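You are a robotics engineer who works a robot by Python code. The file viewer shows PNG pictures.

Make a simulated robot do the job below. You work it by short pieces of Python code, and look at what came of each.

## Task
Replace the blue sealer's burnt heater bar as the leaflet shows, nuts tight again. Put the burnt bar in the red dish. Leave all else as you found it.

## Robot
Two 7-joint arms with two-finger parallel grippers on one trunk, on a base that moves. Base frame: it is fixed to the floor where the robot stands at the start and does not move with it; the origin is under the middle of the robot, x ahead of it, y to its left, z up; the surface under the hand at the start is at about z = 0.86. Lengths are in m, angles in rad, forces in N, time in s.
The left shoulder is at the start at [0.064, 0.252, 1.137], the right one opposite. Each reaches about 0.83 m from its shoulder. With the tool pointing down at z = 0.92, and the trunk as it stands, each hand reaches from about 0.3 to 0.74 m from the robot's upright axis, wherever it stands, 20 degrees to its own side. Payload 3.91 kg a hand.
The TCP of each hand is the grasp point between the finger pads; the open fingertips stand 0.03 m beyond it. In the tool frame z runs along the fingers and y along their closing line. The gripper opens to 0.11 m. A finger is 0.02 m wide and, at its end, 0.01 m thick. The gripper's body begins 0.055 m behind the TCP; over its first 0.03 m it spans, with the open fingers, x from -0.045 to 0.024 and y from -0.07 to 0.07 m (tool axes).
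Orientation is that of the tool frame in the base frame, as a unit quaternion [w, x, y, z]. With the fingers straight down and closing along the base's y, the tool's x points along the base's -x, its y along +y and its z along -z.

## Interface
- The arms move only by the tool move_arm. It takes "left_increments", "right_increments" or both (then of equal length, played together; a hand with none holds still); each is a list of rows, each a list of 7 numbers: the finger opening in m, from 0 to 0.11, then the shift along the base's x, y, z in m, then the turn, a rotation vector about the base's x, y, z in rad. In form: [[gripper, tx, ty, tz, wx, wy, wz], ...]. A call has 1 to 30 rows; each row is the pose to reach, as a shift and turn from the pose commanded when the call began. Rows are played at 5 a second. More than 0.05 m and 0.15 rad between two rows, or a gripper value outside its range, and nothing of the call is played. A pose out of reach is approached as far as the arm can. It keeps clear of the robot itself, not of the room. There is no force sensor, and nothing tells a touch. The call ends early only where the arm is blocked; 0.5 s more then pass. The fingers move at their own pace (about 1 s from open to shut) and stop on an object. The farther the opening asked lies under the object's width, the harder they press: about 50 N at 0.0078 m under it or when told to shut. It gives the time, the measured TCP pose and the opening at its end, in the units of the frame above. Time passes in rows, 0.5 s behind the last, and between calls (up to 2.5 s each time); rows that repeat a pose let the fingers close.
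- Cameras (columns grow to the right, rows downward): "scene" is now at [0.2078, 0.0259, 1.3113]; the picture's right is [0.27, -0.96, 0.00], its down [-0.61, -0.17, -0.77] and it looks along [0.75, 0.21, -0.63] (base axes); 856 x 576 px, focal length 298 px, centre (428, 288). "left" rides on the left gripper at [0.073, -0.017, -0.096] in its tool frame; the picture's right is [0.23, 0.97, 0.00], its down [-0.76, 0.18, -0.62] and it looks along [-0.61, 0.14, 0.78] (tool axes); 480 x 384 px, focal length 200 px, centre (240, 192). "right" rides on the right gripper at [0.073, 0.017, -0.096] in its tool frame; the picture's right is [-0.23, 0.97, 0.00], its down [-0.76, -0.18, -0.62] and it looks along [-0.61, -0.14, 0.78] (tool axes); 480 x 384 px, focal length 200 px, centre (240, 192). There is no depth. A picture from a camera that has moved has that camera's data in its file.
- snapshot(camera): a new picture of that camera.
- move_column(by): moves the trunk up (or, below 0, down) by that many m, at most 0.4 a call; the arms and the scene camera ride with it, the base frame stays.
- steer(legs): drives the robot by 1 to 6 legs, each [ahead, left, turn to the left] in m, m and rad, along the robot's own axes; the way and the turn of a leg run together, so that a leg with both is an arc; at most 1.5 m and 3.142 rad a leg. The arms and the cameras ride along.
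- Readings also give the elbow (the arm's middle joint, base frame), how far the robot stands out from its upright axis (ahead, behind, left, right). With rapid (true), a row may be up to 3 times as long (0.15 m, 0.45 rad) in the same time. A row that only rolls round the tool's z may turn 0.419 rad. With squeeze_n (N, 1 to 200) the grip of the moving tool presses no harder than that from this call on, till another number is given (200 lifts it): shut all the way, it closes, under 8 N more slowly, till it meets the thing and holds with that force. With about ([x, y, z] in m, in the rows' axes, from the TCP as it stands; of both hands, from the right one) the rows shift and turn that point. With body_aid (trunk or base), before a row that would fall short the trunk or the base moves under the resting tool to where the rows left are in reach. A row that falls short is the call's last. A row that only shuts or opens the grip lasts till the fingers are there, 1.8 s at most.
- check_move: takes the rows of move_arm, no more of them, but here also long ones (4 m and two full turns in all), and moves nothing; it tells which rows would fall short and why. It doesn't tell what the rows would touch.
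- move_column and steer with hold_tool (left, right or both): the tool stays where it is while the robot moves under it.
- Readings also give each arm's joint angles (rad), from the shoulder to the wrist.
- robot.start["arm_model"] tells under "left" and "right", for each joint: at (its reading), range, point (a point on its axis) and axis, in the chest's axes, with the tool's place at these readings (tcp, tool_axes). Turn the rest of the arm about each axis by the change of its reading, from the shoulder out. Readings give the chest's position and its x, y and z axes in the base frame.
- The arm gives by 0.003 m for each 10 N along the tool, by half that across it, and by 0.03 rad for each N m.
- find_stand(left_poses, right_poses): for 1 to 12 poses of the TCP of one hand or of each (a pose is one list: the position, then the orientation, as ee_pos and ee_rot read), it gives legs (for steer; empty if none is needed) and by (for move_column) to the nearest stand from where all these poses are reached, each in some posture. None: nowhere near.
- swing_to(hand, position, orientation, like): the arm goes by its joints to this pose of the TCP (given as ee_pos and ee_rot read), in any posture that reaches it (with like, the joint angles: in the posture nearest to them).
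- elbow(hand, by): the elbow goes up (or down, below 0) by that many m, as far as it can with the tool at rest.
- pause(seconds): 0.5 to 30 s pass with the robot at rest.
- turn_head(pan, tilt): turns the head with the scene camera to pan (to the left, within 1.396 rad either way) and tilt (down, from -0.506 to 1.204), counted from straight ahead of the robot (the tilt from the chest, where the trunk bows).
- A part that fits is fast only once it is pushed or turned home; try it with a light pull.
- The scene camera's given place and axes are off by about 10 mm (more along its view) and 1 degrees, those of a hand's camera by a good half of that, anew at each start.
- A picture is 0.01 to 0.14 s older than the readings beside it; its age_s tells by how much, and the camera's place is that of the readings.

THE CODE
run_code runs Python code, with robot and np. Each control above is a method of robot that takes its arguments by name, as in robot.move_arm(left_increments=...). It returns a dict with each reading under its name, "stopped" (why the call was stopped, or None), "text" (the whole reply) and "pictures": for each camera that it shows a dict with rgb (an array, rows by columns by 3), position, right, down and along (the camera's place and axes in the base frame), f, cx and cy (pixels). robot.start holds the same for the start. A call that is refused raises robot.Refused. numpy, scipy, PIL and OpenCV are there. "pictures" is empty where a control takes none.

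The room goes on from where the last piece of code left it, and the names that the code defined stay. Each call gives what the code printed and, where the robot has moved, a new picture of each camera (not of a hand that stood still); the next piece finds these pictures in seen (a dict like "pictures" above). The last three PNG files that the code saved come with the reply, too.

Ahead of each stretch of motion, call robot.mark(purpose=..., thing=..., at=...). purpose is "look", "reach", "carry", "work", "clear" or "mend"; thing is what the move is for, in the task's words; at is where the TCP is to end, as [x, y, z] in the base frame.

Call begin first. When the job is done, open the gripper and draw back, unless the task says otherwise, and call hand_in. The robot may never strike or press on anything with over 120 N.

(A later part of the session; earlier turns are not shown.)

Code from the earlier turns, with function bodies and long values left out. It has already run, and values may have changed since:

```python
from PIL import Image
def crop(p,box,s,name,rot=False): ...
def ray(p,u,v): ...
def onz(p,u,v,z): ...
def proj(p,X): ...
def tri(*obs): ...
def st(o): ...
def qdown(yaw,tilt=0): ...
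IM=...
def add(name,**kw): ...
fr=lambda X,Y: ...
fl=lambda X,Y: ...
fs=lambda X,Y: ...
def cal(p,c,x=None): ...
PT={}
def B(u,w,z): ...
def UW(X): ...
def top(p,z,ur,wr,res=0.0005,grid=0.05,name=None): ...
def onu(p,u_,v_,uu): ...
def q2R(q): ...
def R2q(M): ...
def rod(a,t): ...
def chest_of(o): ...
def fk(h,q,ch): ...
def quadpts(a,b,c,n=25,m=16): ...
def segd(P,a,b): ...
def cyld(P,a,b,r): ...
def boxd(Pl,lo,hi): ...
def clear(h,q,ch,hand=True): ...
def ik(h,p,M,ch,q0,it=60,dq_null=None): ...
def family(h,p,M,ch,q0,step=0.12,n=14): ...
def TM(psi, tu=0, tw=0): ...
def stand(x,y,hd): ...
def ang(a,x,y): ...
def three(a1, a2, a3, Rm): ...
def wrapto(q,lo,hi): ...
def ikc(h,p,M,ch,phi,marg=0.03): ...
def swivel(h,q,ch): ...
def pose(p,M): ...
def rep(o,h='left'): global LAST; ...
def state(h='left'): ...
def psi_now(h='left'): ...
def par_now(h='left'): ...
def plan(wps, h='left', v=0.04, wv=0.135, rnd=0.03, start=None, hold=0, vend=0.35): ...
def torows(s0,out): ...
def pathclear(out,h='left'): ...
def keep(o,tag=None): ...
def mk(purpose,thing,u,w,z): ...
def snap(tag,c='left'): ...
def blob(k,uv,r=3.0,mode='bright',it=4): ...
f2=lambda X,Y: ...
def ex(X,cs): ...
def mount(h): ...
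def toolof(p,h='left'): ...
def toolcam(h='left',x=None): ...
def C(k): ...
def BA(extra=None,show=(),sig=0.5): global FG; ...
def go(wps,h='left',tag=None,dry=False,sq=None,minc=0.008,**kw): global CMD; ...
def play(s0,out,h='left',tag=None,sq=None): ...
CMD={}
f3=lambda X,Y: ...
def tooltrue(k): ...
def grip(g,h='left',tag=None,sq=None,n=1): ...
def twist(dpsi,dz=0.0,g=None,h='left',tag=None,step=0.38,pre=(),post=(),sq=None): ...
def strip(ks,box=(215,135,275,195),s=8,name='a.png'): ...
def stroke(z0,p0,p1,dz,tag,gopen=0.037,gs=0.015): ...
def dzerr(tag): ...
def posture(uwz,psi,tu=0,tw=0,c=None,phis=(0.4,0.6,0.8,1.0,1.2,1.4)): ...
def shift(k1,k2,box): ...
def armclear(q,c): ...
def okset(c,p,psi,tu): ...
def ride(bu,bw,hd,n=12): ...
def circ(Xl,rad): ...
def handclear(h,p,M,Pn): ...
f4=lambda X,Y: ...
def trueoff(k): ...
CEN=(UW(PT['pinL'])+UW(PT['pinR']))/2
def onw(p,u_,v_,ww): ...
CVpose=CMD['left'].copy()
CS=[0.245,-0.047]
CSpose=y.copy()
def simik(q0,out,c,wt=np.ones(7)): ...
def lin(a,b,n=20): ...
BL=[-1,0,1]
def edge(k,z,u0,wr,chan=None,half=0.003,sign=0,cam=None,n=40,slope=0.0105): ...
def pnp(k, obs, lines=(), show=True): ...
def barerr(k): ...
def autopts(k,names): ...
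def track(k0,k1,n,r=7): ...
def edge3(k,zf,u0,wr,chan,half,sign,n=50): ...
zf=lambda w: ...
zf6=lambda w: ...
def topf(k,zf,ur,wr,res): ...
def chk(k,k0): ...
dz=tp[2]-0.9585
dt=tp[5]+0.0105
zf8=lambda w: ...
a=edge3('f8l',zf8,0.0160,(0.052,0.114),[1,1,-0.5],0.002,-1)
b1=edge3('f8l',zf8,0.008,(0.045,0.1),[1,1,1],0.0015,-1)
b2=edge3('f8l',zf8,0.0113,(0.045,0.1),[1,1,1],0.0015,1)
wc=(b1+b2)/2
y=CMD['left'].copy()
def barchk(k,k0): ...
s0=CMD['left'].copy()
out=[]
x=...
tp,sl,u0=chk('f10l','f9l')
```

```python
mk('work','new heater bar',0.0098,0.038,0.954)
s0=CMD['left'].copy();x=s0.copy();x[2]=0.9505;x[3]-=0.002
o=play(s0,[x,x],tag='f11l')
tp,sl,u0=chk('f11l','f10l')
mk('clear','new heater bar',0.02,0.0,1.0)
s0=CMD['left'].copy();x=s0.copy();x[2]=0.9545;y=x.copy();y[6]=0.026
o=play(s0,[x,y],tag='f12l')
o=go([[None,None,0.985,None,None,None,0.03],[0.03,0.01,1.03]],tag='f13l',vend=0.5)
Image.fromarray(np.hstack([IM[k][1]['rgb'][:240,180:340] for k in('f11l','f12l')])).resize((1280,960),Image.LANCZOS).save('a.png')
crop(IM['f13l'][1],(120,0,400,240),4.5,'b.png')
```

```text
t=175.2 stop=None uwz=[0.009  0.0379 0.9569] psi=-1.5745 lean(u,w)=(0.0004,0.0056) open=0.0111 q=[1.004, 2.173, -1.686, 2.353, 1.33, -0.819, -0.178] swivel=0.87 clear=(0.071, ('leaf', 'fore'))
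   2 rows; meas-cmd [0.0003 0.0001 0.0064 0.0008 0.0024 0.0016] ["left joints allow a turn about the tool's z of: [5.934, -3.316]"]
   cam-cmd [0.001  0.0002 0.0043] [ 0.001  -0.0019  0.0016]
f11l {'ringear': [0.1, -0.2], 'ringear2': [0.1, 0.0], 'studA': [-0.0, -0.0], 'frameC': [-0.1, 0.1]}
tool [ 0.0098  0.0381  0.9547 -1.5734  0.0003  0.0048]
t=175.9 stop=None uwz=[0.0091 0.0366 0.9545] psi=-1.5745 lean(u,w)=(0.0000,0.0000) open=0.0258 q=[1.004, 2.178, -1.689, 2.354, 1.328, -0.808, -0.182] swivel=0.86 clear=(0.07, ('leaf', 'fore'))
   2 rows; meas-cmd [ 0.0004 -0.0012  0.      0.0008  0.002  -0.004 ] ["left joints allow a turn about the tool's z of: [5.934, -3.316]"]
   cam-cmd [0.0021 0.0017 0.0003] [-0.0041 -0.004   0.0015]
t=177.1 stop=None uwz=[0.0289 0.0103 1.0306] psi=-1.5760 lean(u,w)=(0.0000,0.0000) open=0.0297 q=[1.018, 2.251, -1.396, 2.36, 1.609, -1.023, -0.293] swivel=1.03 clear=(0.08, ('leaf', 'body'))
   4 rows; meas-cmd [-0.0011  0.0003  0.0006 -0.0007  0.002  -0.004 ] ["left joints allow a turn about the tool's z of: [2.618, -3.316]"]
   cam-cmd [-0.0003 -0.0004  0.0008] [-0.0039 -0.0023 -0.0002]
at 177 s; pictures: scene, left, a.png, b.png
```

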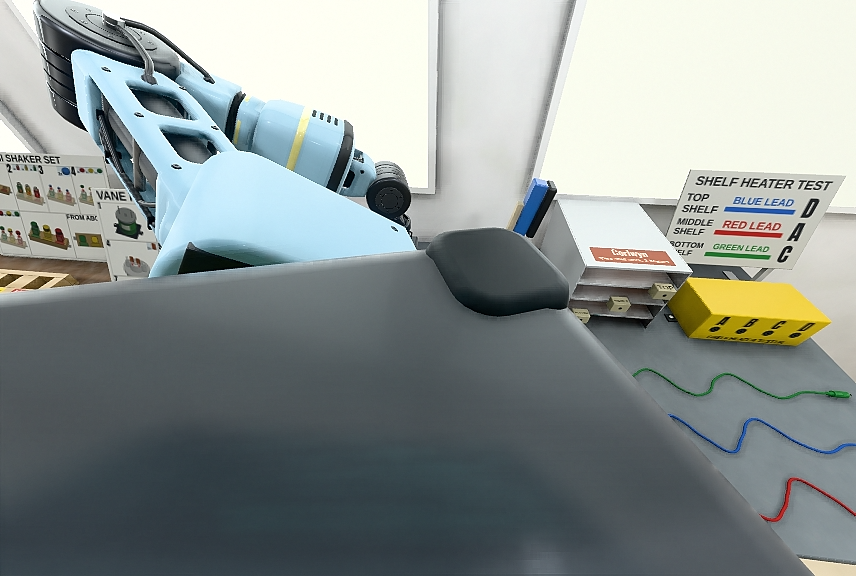

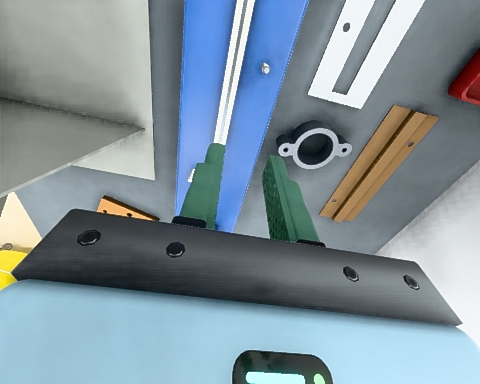

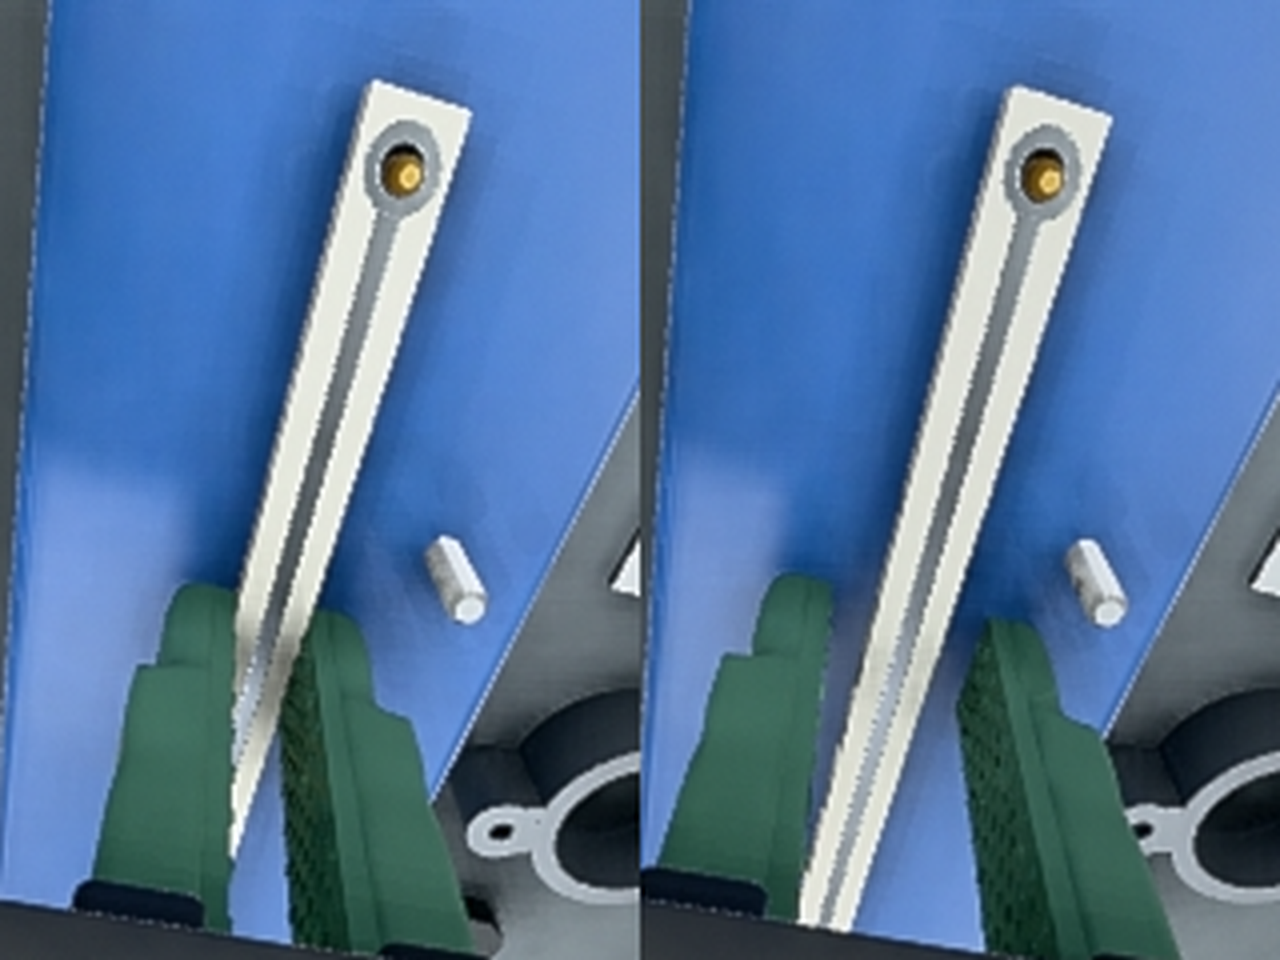

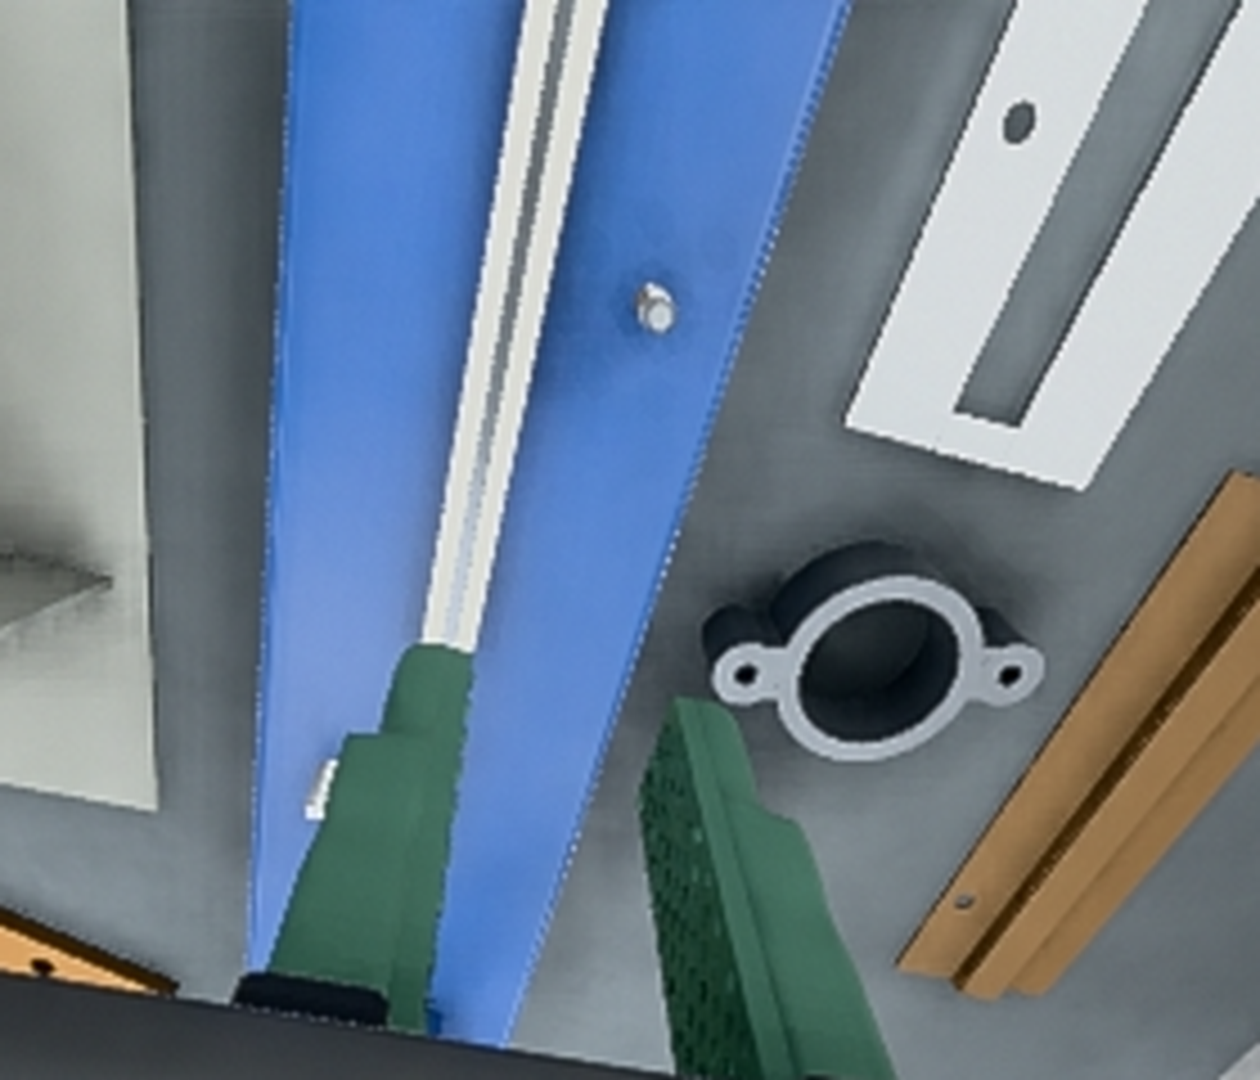

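```python
mk('reach','cover strip of the sealer',CSpose[0],CSpose[1],CSpose[2])
o=go([[0.115,-0.055,1.0,CSpose[3],CSpose[4],CSpose[5],0.03]],tag='g1l',vend=0.5)
print(proj(C('g1l'),PT['pinR']))
crop(IM['g1l'][1],(0,0,240,220),5,'a.png')
```

```text
t=178.3 stop=None uwz=[ 0.1172 -0.0548  0.9992] psi=-1.5745 lean(u,w)=(-0.0028,0.0002) open=0.0297 q=[0.965, 1.922, -1.278, 1.995, 1.628, -1.112, -0.332] swivel=1.14 clear=(0.079, ('lever', 'body'))
   4 rows; meas-cmd [ 0.0022  0.0002 -0.0008  0.0008 -0.001  -0.0028] ["left joints allow a turn about the tool's z of: [2.618, -3.316]"]
   cam-cmd [ 0.0028 -0.0002 -0.0015] [-0.0035 -0.0008  0.0002]
[117.4379 164.3281]
at 178 s; pictures: scene, left, a.png
```

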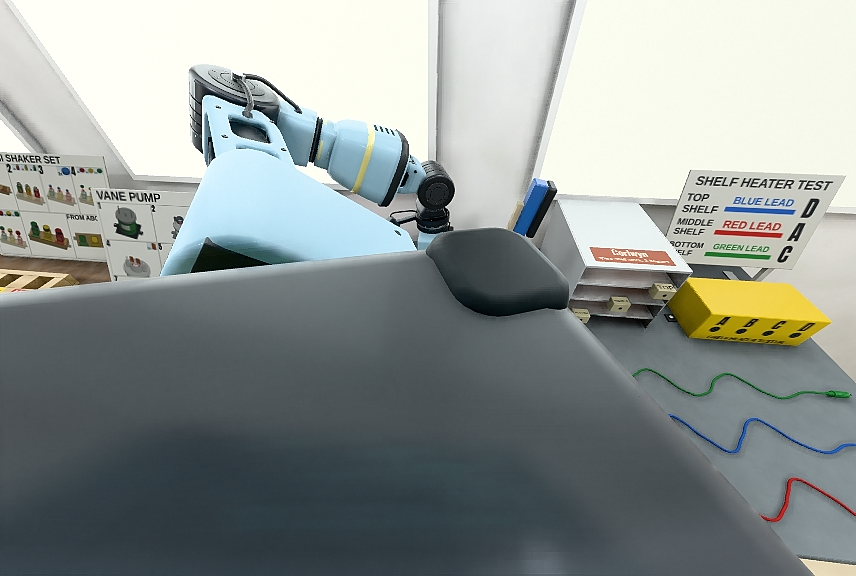

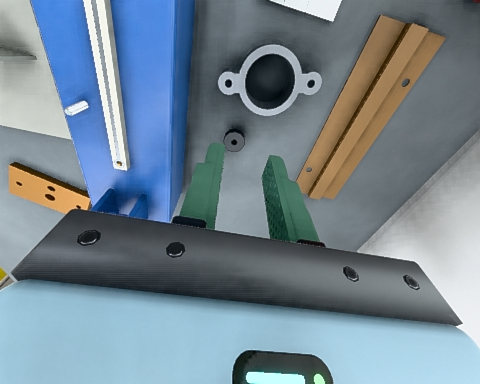

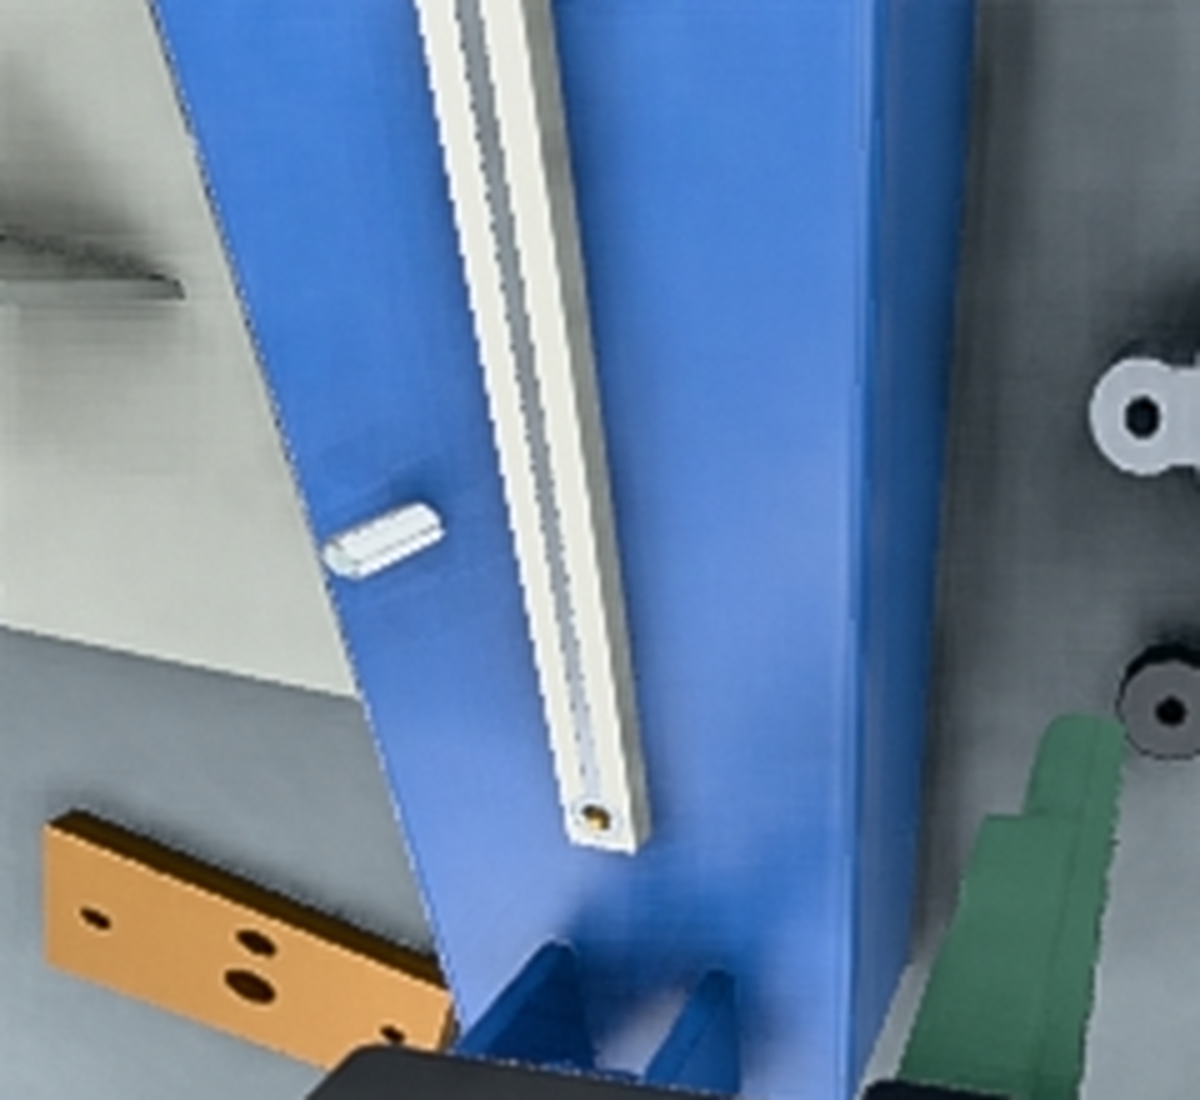

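```python
ob=autopts('g1l',['ringear','ringear2','nutBtab']);ob['studB']=(338/5,559/5);ob['pinR']=(595/5,822/5);pnp('g1l',ob)
c=C('g1l')
for nm,uv in(('wire top',(469/5,0)),('wire',(500/5,200/5)),('wire',(548/5,500/5)),('hole',(595/5,816/5))):
    r_=onu(c,*uv,0.0097);r_=onu(c,*uv,0.0102+0.008*r_[1]);print(nm,r_)
for nm,uv in(('far bottom edge',(551/5,0)),('',(600/5,400/5)),('',(651/5,835/5))):
    r_=onu(c,*uv,0.0157);r_=onu(c,*uv,0.0162+0.008*r_[1]);print(nm,r_)
crop(IM['g1l'][1],(105,150,135,180),28,'a.png');crop(IM['d8l'][1],(0,155,30,185),28,'b.png')
```

```text
g1l {'ringear': [-0.2, -0.1], 'ringear2': [-0.0, -0.0], 'nutBtab': [0.1, -0.0], 'studB': [-0.1, 0.2], 'pinR': [0.1, -0.0]}
wire top [0.0103 0.0105 0.9336]
wire [ 0.0101 -0.0087  0.9337]
wire [ 0.0098 -0.0458  0.9336]
hole [ 0.0094 -0.1014  0.9345]
far bottom edge [0.0163 0.0125 0.9267]
 [ 0.0159 -0.0318  0.9265]
 [ 0.0153 -0.1088  0.9271]
at 178 s; pictures: a.png, b.png
```

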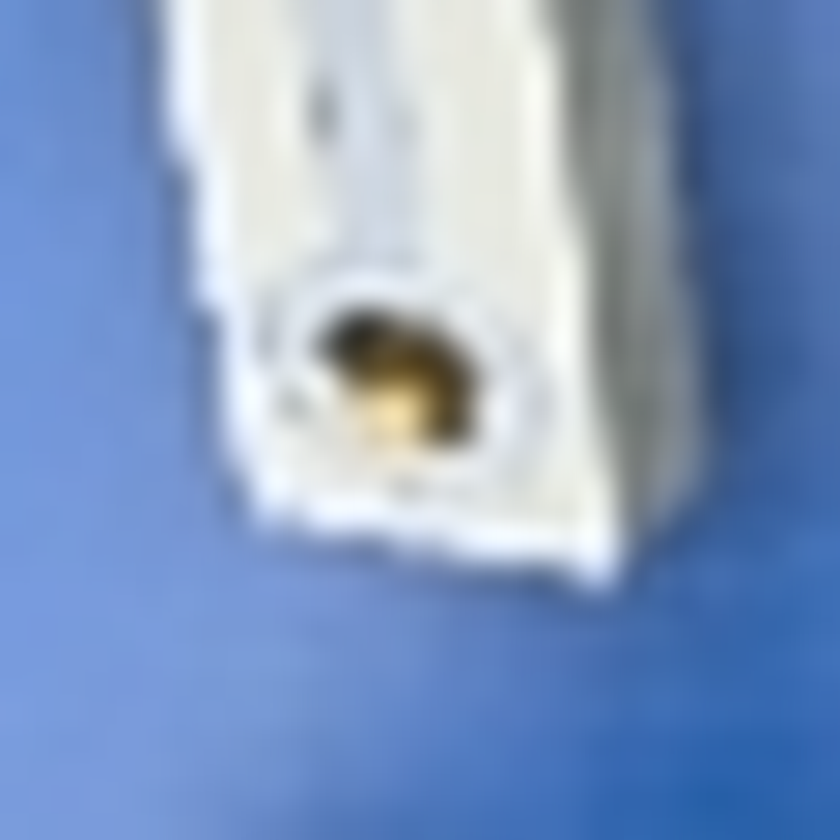

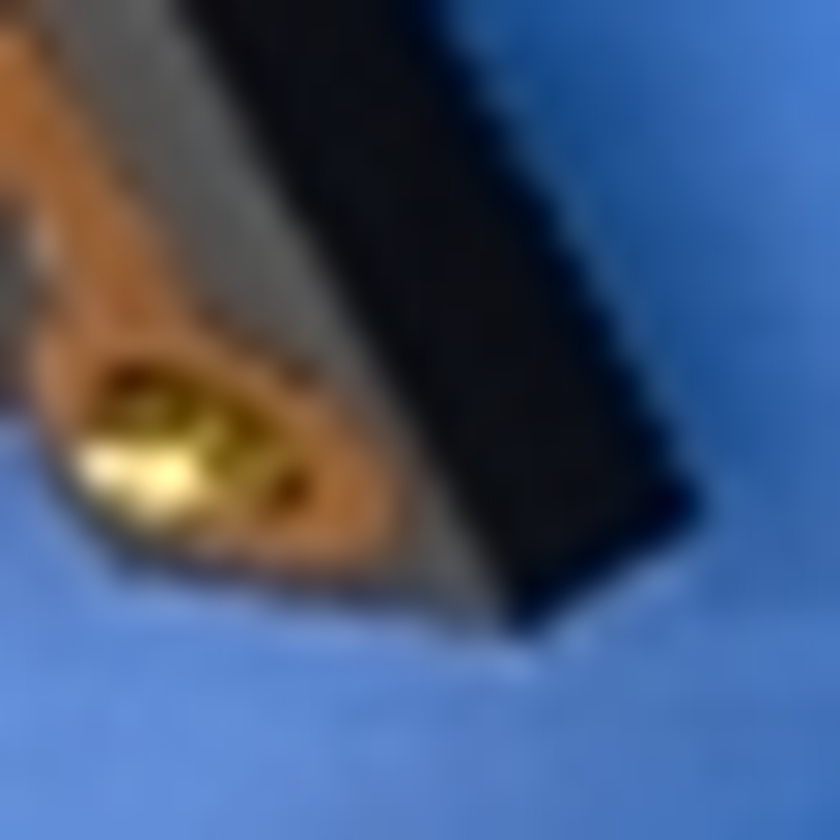

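```python
ob=autopts('f13l',['ringear','ringear2']);ob['studA']=f4(658,314);ob['frameC']=f4(846,425);ob['footFR']=f4(157,810);pnp('f13l',ob)
a=edge('f13l',0.931,0.0037,(0.0,0.1),[1,1,-0.5],0.002,1);b_=edge('f13l',0.931,0.0157,(0.0,0.1),[1,1,-0.5],0.002,-1);print(a,b_,(a+b_)/2)
n=edge('f13l',0.922,-0.0345,(-0.05,0.1),BL,sign=1);f_=edge('f13l',0.922,0.0543,(0.0,0.1),BL,sign=-1);print((n+f_)/2)
m=(a+b_)/2
for nm,uv in(('wire top',(469/5,0)),('wire',(500/5,200/5)),('wire',(548/5,500/5)),('hole',(595/5,816/5))):
    r_=onu(c,*uv,0.0097);r_=onu(c,*uv,m[1]+m[0]*r_[1]);print(nm,r_)
print('stud B base',onu(c,427/5,521/5,-0.0158),'cam',UW(c['position']))
c8=C('d8l');print('burnt: ring centre',onu(c8,200/28,155+440/28,0.0085),'top corner',onu(c8,515/28,155+628/28,0.0145),'bottom corner',onu(c8,705/28,155+505/28,0.0145))
print('new: top corner',onu(c,105+615/28,150+578/28,m[1]-0.11*m[0]+0.006),'bottom',onu(c,105+712/28,150+460/28,m[1]-0.11*m[0]+0.006))
```

```text
f13l {'ringear': [0.1, -0.2], 'ringear2': [0.1, 0.0], 'studA': [0.2, 0.2], 'frameC': [-0.4, -0.3], 'footFR': [-0.1, 0.0]}
[ 0.0089  0.0032  0.0001 37.    ] [ 0.009   0.0156  0.0001 40.    ] [ 0.0089  0.0094  0.0001 38.5   ]
[ 0.0105  0.0099  0.0001 38.    ]
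wire top [0.0095 0.0104 0.9322]
wire [ 0.0094 -0.0089  0.9323]
wire [ 0.009  -0.0463  0.9321]
hole [ 0.0085 -0.1025  0.933 ]
stud B base [-0.0158 -0.0575  0.9231] cam [0.0986 0.0146 1.0944]
burnt: ring centre [ 0.0085 -0.1037  0.9326] top corner [ 0.0145 -0.1098  0.9322] bottom corner [ 0.0145 -0.1098  0.925 ]
new: top corner [ 0.0145 -0.1099  0.9323] bottom [ 0.0145 -0.1098  0.9247]
at 178 s; pictures: none, as the robot has not moved
```

```python
print(CSpose)
tg=CSpose.copy();tg[2]=0.8912
o=go([[tg[0]-0.006,tg[1],0.965],[tg[0],tg[1],0.925],list(tg)],tag='g2l',v=0.035)
print([blob(k,(315,76.5),10,'dark') for k in('d4l','d6l','d7l','g2l')])
Image.fromarray(np.hstack([IM[k][1]['rgb'][:240,130:390] for k in('d7l','g2l')])).resize((1560,720),Image.LANCZOS).save('a.png')
```

```text
[ 0.245  -0.047   0.8917 -1.5753 -0.0019  0.0031  0.03  ]
t=180.3 stop=None uwz=[ 0.2444 -0.0466  0.8925] psi=-1.5745 lean(u,w)=(0.0015,0.0013) open=0.0297 q=[0.867, 1.571, -1.339, 1.293, 1.752, -1.002, -0.759] swivel=1.07 clear=(0.055, ('leaf', 'upper'))
   8 rows; meas-cmd [-0.0006  0.0004  0.0013  0.0008  0.0034 -0.0018] ["left joints allow a turn about the tool's z of: [2.094, -3.665]"]
   cam-cmd [0.0003 0.0005 0.002 ] [-0.0056 -0.003   0.002 ]
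[(np.float64(317.91), np.float64(78.55)), (np.float64(315.41), np.float64(76.72)), (np.float64(314.42), np.float64(75.72)), (np.float64(315.27), np.float64(77.75))]
at 180 s; pictures: scene, left, a.png
```

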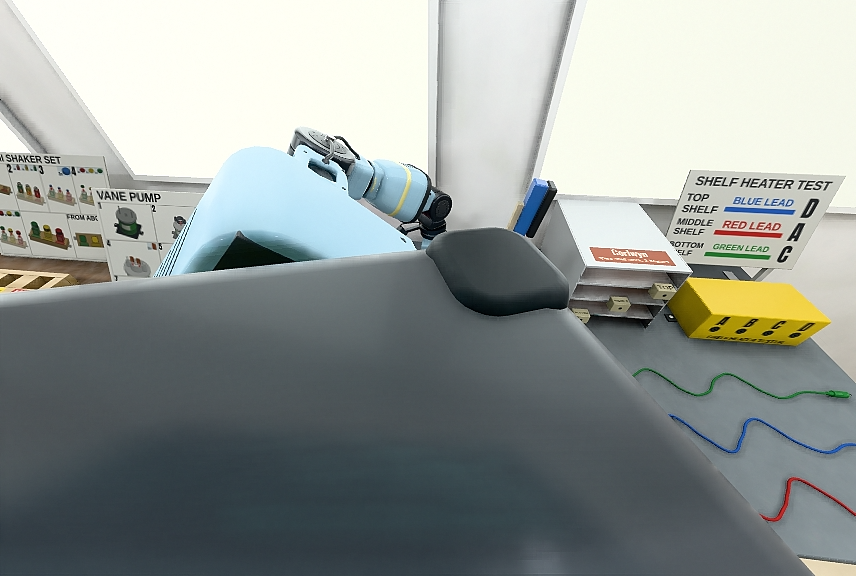

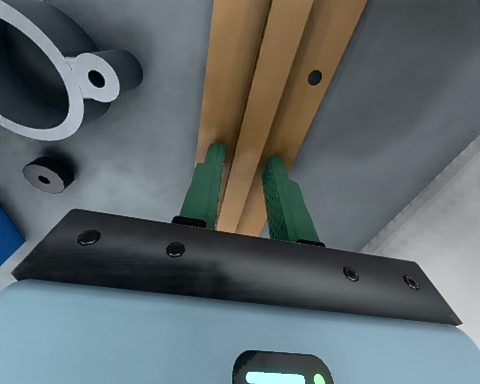

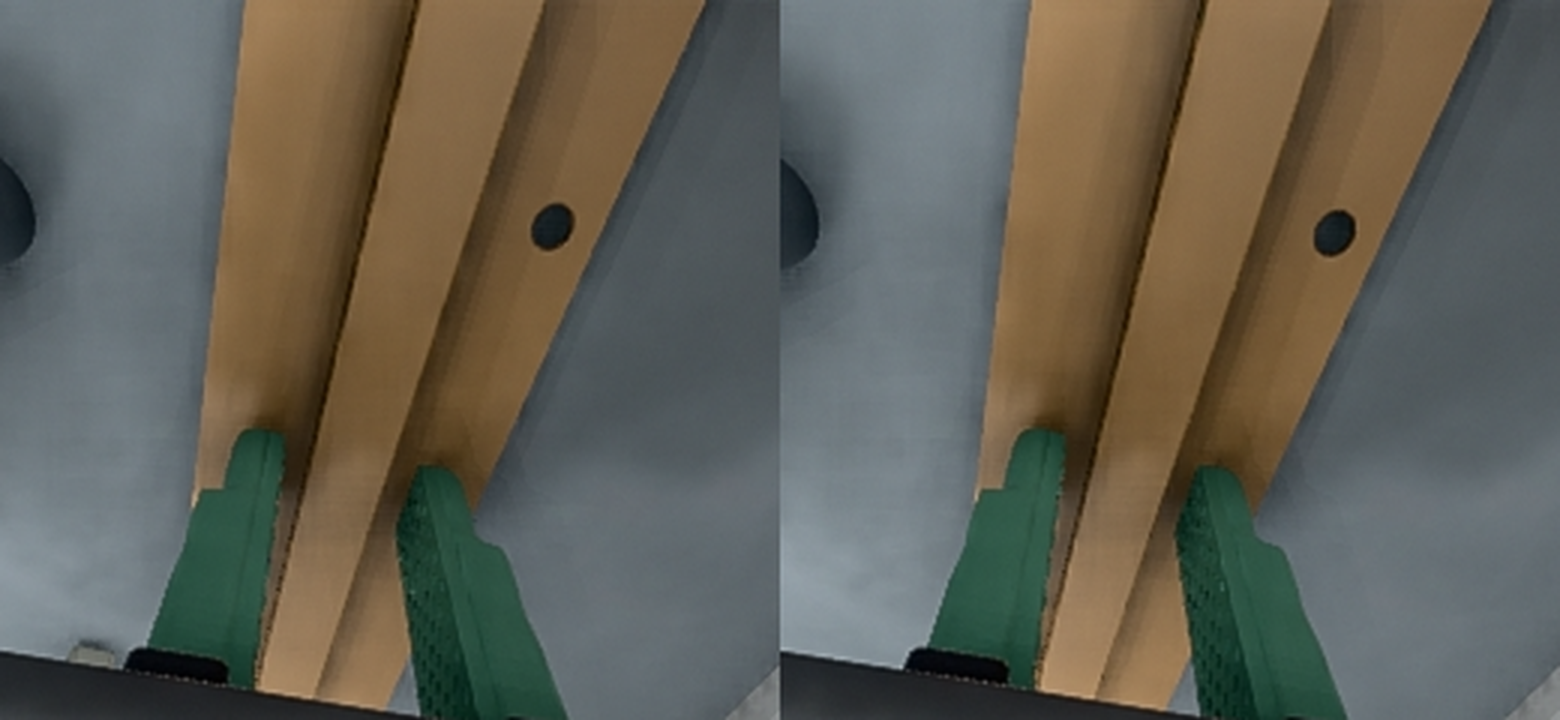

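```python
o=grip(0.0,tag='g3l',sq=30)
mk('carry','cover strip of the sealer',CEN[0],CEN[1],0.9575)
print(CVpose)
o=go([[None,None,0.93],[CS[0]-0.03,CS[1]+0.005,0.995],[CVpose[0]-0.0007,CVpose[1]+0.0006,0.995,CVpose[3]-0.002],[None,None,0.9825]],tag='g4l',v=0.035,rnd=0.025)
crop(IM['g4l'][1],(120,0,400,240),4.5,'a.png')
crop(IM['g4l'][1],(298,60,332,94),24,'b.png')
```

```text
t=181.5 stop=None uwz=[ 0.2445 -0.0466  0.8925] psi=-1.5732 lean(u,w)=(0.0000,0.0000) open=0.0167 q=[0.867, 1.569, -1.337, 1.292, 1.752, -1.004, -0.757] swivel=1.07 clear=(0.054, ('leaf', 'upper'))
   1 rows; meas-cmd [-0.0005  0.0004  0.0013  0.0021  0.0019 -0.0031] ["left joints allow a turn about the tool's z of: [2.094, -3.665]"]
   cam-cmd [0.0003 0.0005 0.0021] [-0.0049 -0.0016  0.0033]
[ 0.0096  0.002   0.9568 -1.5753 -0.0019  0.0031  0.    ]
t=184.2 stop=None uwz=[0.0103 0.0011 0.983 ] psi=-1.5816 lean(u,w)=(-0.0028,0.0002) open=0.0166 q=[0.96, 2.152, -1.503, 2.389, 1.422, -0.904, -0.134] swivel=0.95 clear=(0.075, ('leaf', 'body'))
   11 rows; meas-cmd [ 0.0014 -0.0015  0.0005 -0.0043 -0.001  -0.0028] ["left joints allow a turn about the tool's z of: [2.793, -3.142]"]
   cam-cmd [ 0.0012 -0.0007  0.0006] [-0.0043  0.0001 -0.0051]
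at 184 s; pictures: scene, left, a.png, b.png
```

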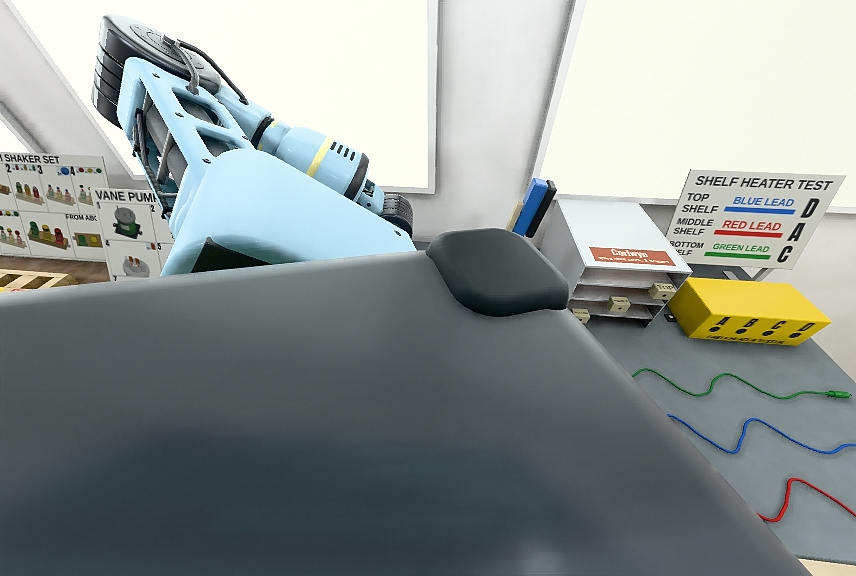

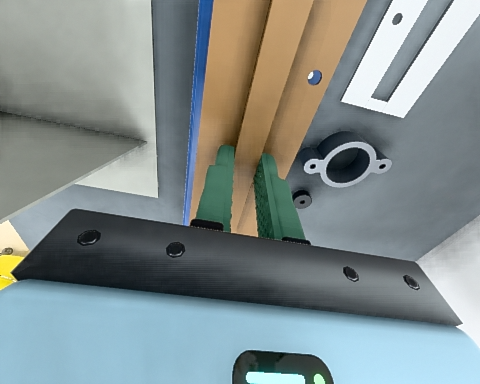

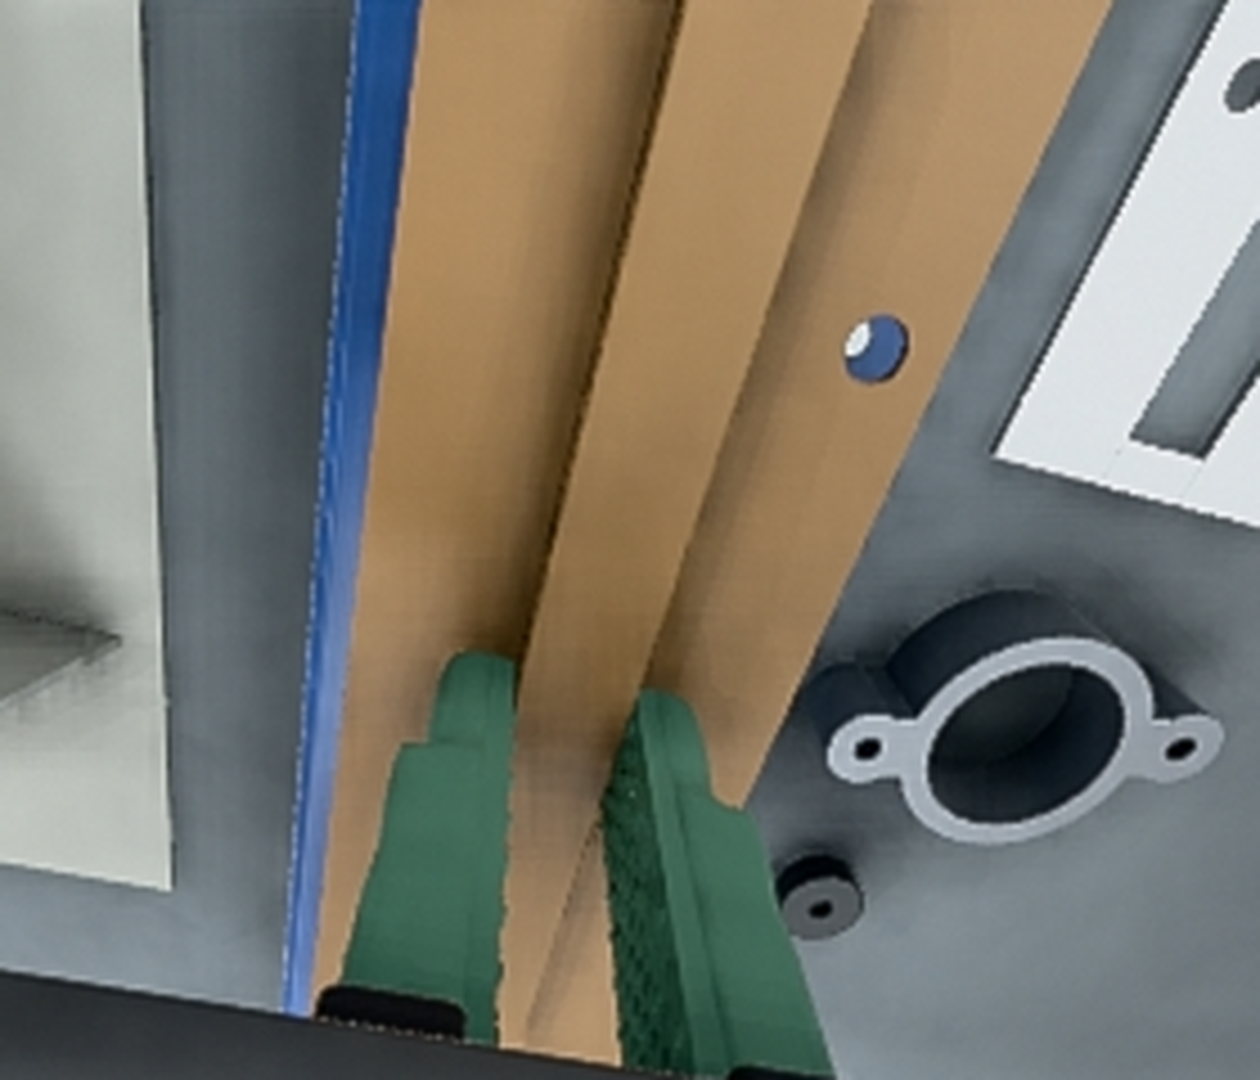

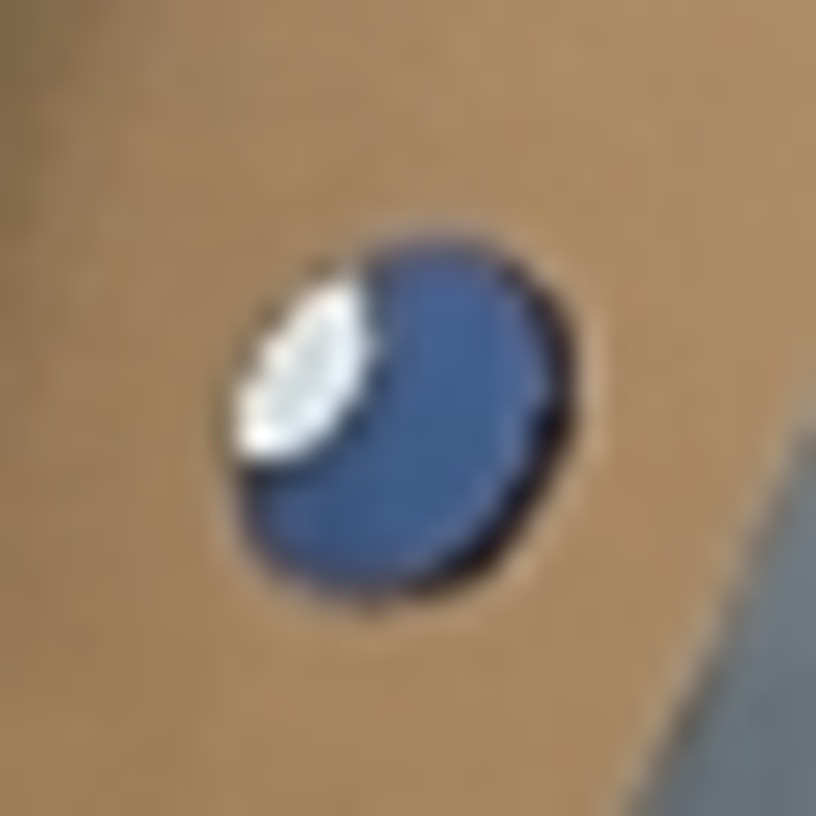

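```python
def holeerr(k,hpx,zt,studpx=None,extra={},edges=((-0.0245,[1,0,-1],1,(-0.05,0.07)),(0.0435,[1,0,-1],-1,(0.02,0.085))),names=('ringear','ringear2','nutBtab')):
    ob=autopts(k,names);ob.update(extra)
    if studpx is not None: ob['studA']=studpx
    pnp(k,ob);tp=trueoff(k);t,Mt=tooltrue(k);print('tool',tp,'off',tp-CMD['left'][:6])
    o_,d_=ray(toolcam(),*hpx);hl=o_+d_*(zt-o_[2])/d_[2];H=UW(t+Mt@hl);print('hole tool',hl,'err A',H-UW(PT['studA']))
    n=edge(k,0.922,-0.0347,(-0.07,0.07),BL,sign=1);print('sealer near edge',n)
    es=[edge(k,tp[2]-zt,u0+tp[0]-0.0096,wr,ch,0.003,sg) for u0,ch,sg,wr in edges];print('part edges',es)
    dy=-(np.mean([e[0] for e in es])-(n[0]+0.001));print('yaw err',dy,'by pose',tp[3]+np.pi/2+0.011)
    eA=(H-UW(PT['studA']))[:2];eB=eA+dy*np.array([0.1197,-0.0511]);print('eA',eA,'eB',eB,'mid',(eA+eB)/2);return (eA+eB)/2,dy
em,dy=holeerr('g4l',(314.9,77.5),0.0318,(309.7,75.0),{'frameC':f4(991,457),'footFR':f4(172,890)})
```

```text
g4l {'ringear': [0.0, -0.1], 'ringear2': [-0.2, 0.0], 'nutBtab': [-0.0, 0.0], 'frameC': [0.9, -0.2], 'footFR': [-0.0, 0.1], 'studA': [-0.1, 0.0]}
tool [ 0.0103  0.0025  0.9832 -1.582  -0.0022 -0.0002] off [ 0.0014 -0.0001  0.0007 -0.0047 -0.0003 -0.0033]
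hole tool [0.0602 0.0256 0.0318] err A [0.0012 0.     0.0067]
sealer near edge [ 0.0093 -0.035   0.0001 40.    ]
part edges [array([ 0.0148, -0.0241,  0.0001, 40.    ]), array([ 0.0169,  0.0446,  0.    , 37.    ])]
yaw err -0.005613710976288301 by pose -0.00020618877721013604
eA [0.0012 0.    ] eB [0.0006 0.0003] mid [0.0009 0.0002]
at 184 s; pictures: none, as the robot has not moved
```

```python
s0=CMD['left'].copy();out=[]
for z in(0.9812,0.9795,0.9765,0.973):
    x=s0.copy();x[0]-=0.0008;x[1]-=0.0001;x[3]+=0.003;x[2]=z;out.append(x)
o=play(s0,out,tag='g5l');e=dzerr('g5l');print('dz',e)
crop(IM['g5l'][1],(120,0,400,240),4.5,'a.png')
```

```text
t=185.3 stop=None uwz=[0.0092 0.0031 0.9737] psi=-1.5816 lean(u,w)=(-0.0028,0.0002) open=0.0166 q=[0.951, 2.131, -1.527, 2.381, 1.388, -0.883, -0.112] swivel=0.93 clear=(0.078, ('leaf', 'body'))
   4 rows; meas-cmd [ 0.0011  0.0006  0.0007 -0.0073 -0.001  -0.0028] ["left joints allow a turn about the tool's z of: [2.967, -3.142]"]
   cam-cmd [0.002  0.001  0.0009] [-0.0049 -0.0008 -0.008 ]
dz 0.0008070969741419409
at 185 s; pictures: scene, left, a.png
```

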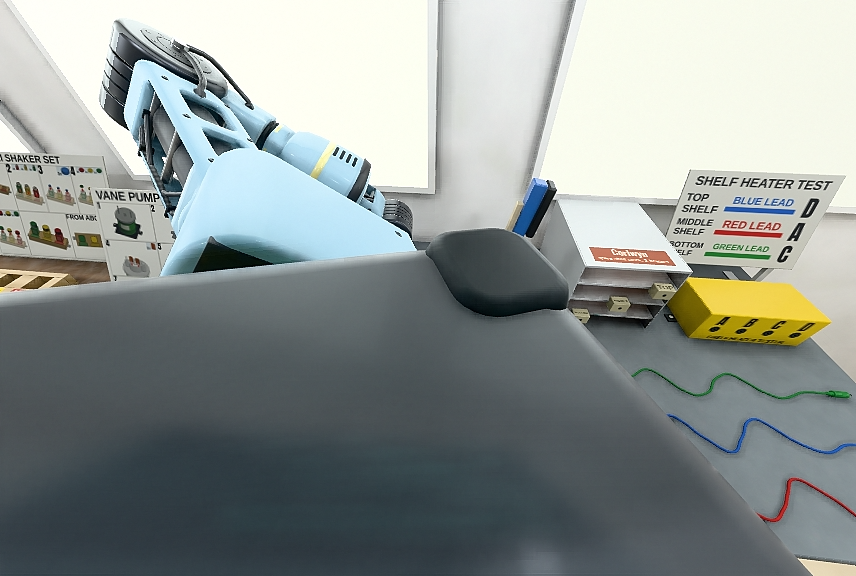

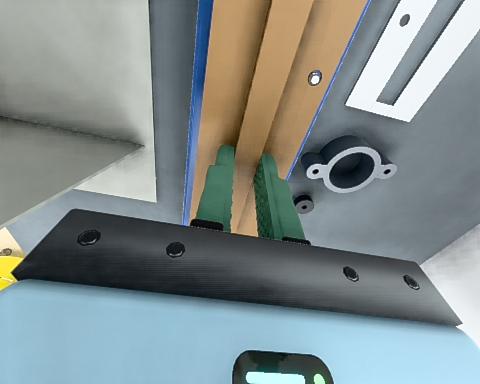

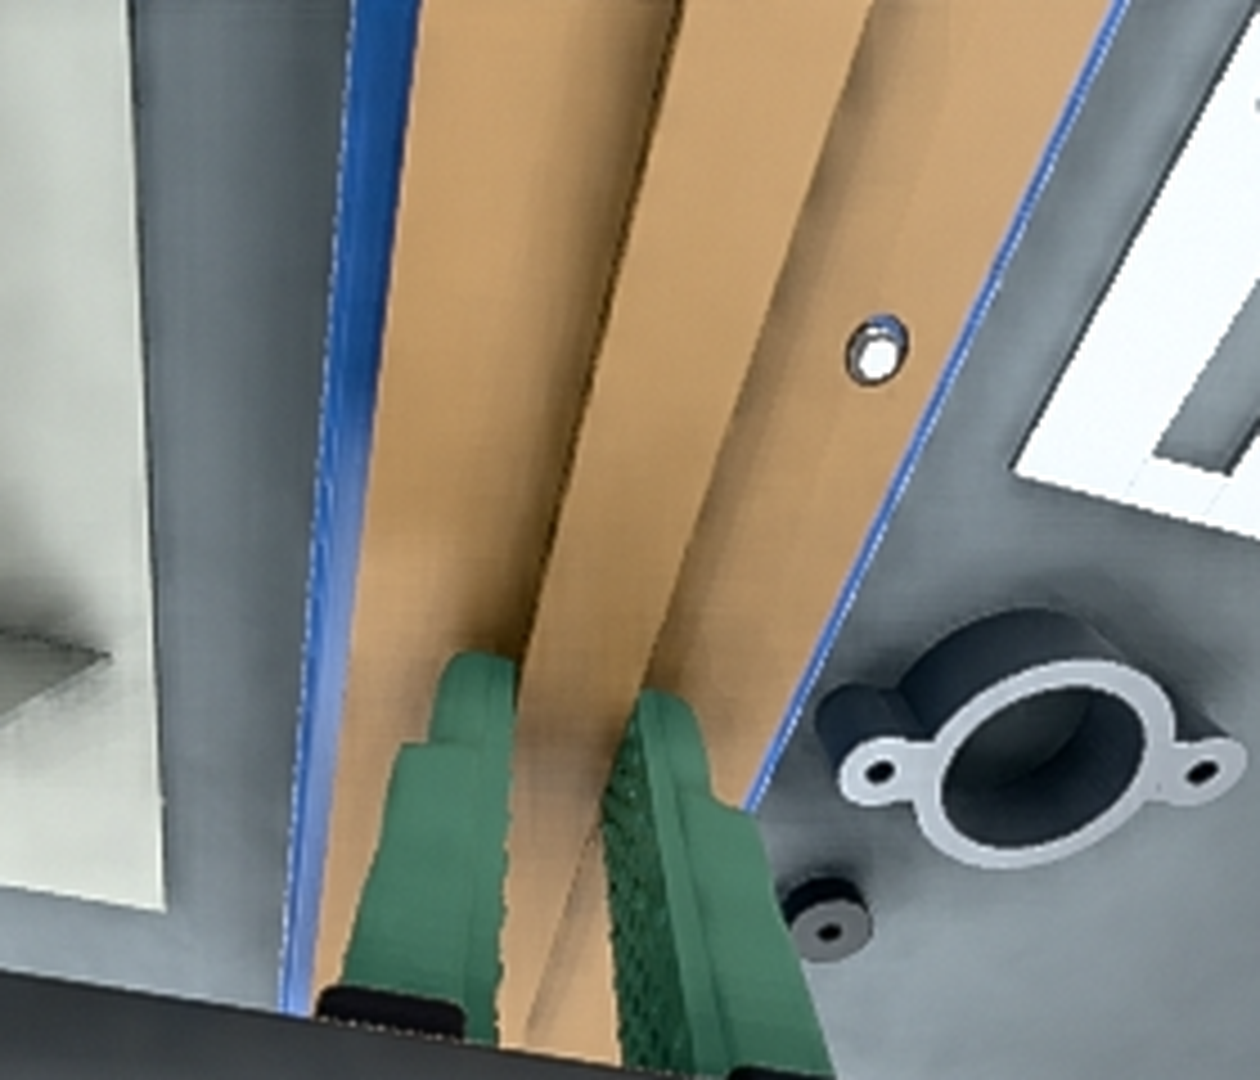

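```python
o=go([[None,None,0.9548,CMD['left'][3]+0.002]],v=0.006,tag='g6l');print(dzerr('g6l'))
Image.fromarray(np.hstack([IM[k][1]['rgb'][:240,130:390] for k in('d3l','g6l')])).resize((1560,720),Image.LANCZOS).save('a.png')
```

```text
t=186.5 stop=None uwz=[0.0083 0.0024 0.9566] psi=-1.5732 lean(u,w)=(-0.0013,0.0015) open=0.0166 q=[0.939, 2.091, -1.562, 2.361, 1.333, -0.853, -0.066] swivel=0.91 clear=(0.076, ('leaf', 'fore'))
   5 rows; meas-cmd [ 0.0002 -0.0001  0.0018 -0.0009  0.0006 -0.0015] ["left joints allow a turn about the tool's z of: [2.967, -3.142]"]
   cam-cmd [ 0.0024 -0.0004  0.0017] [-0.004  -0.0003 -0.0016]
0.0017671037450310845
at 187 s; pictures: scene, left, a.png
```

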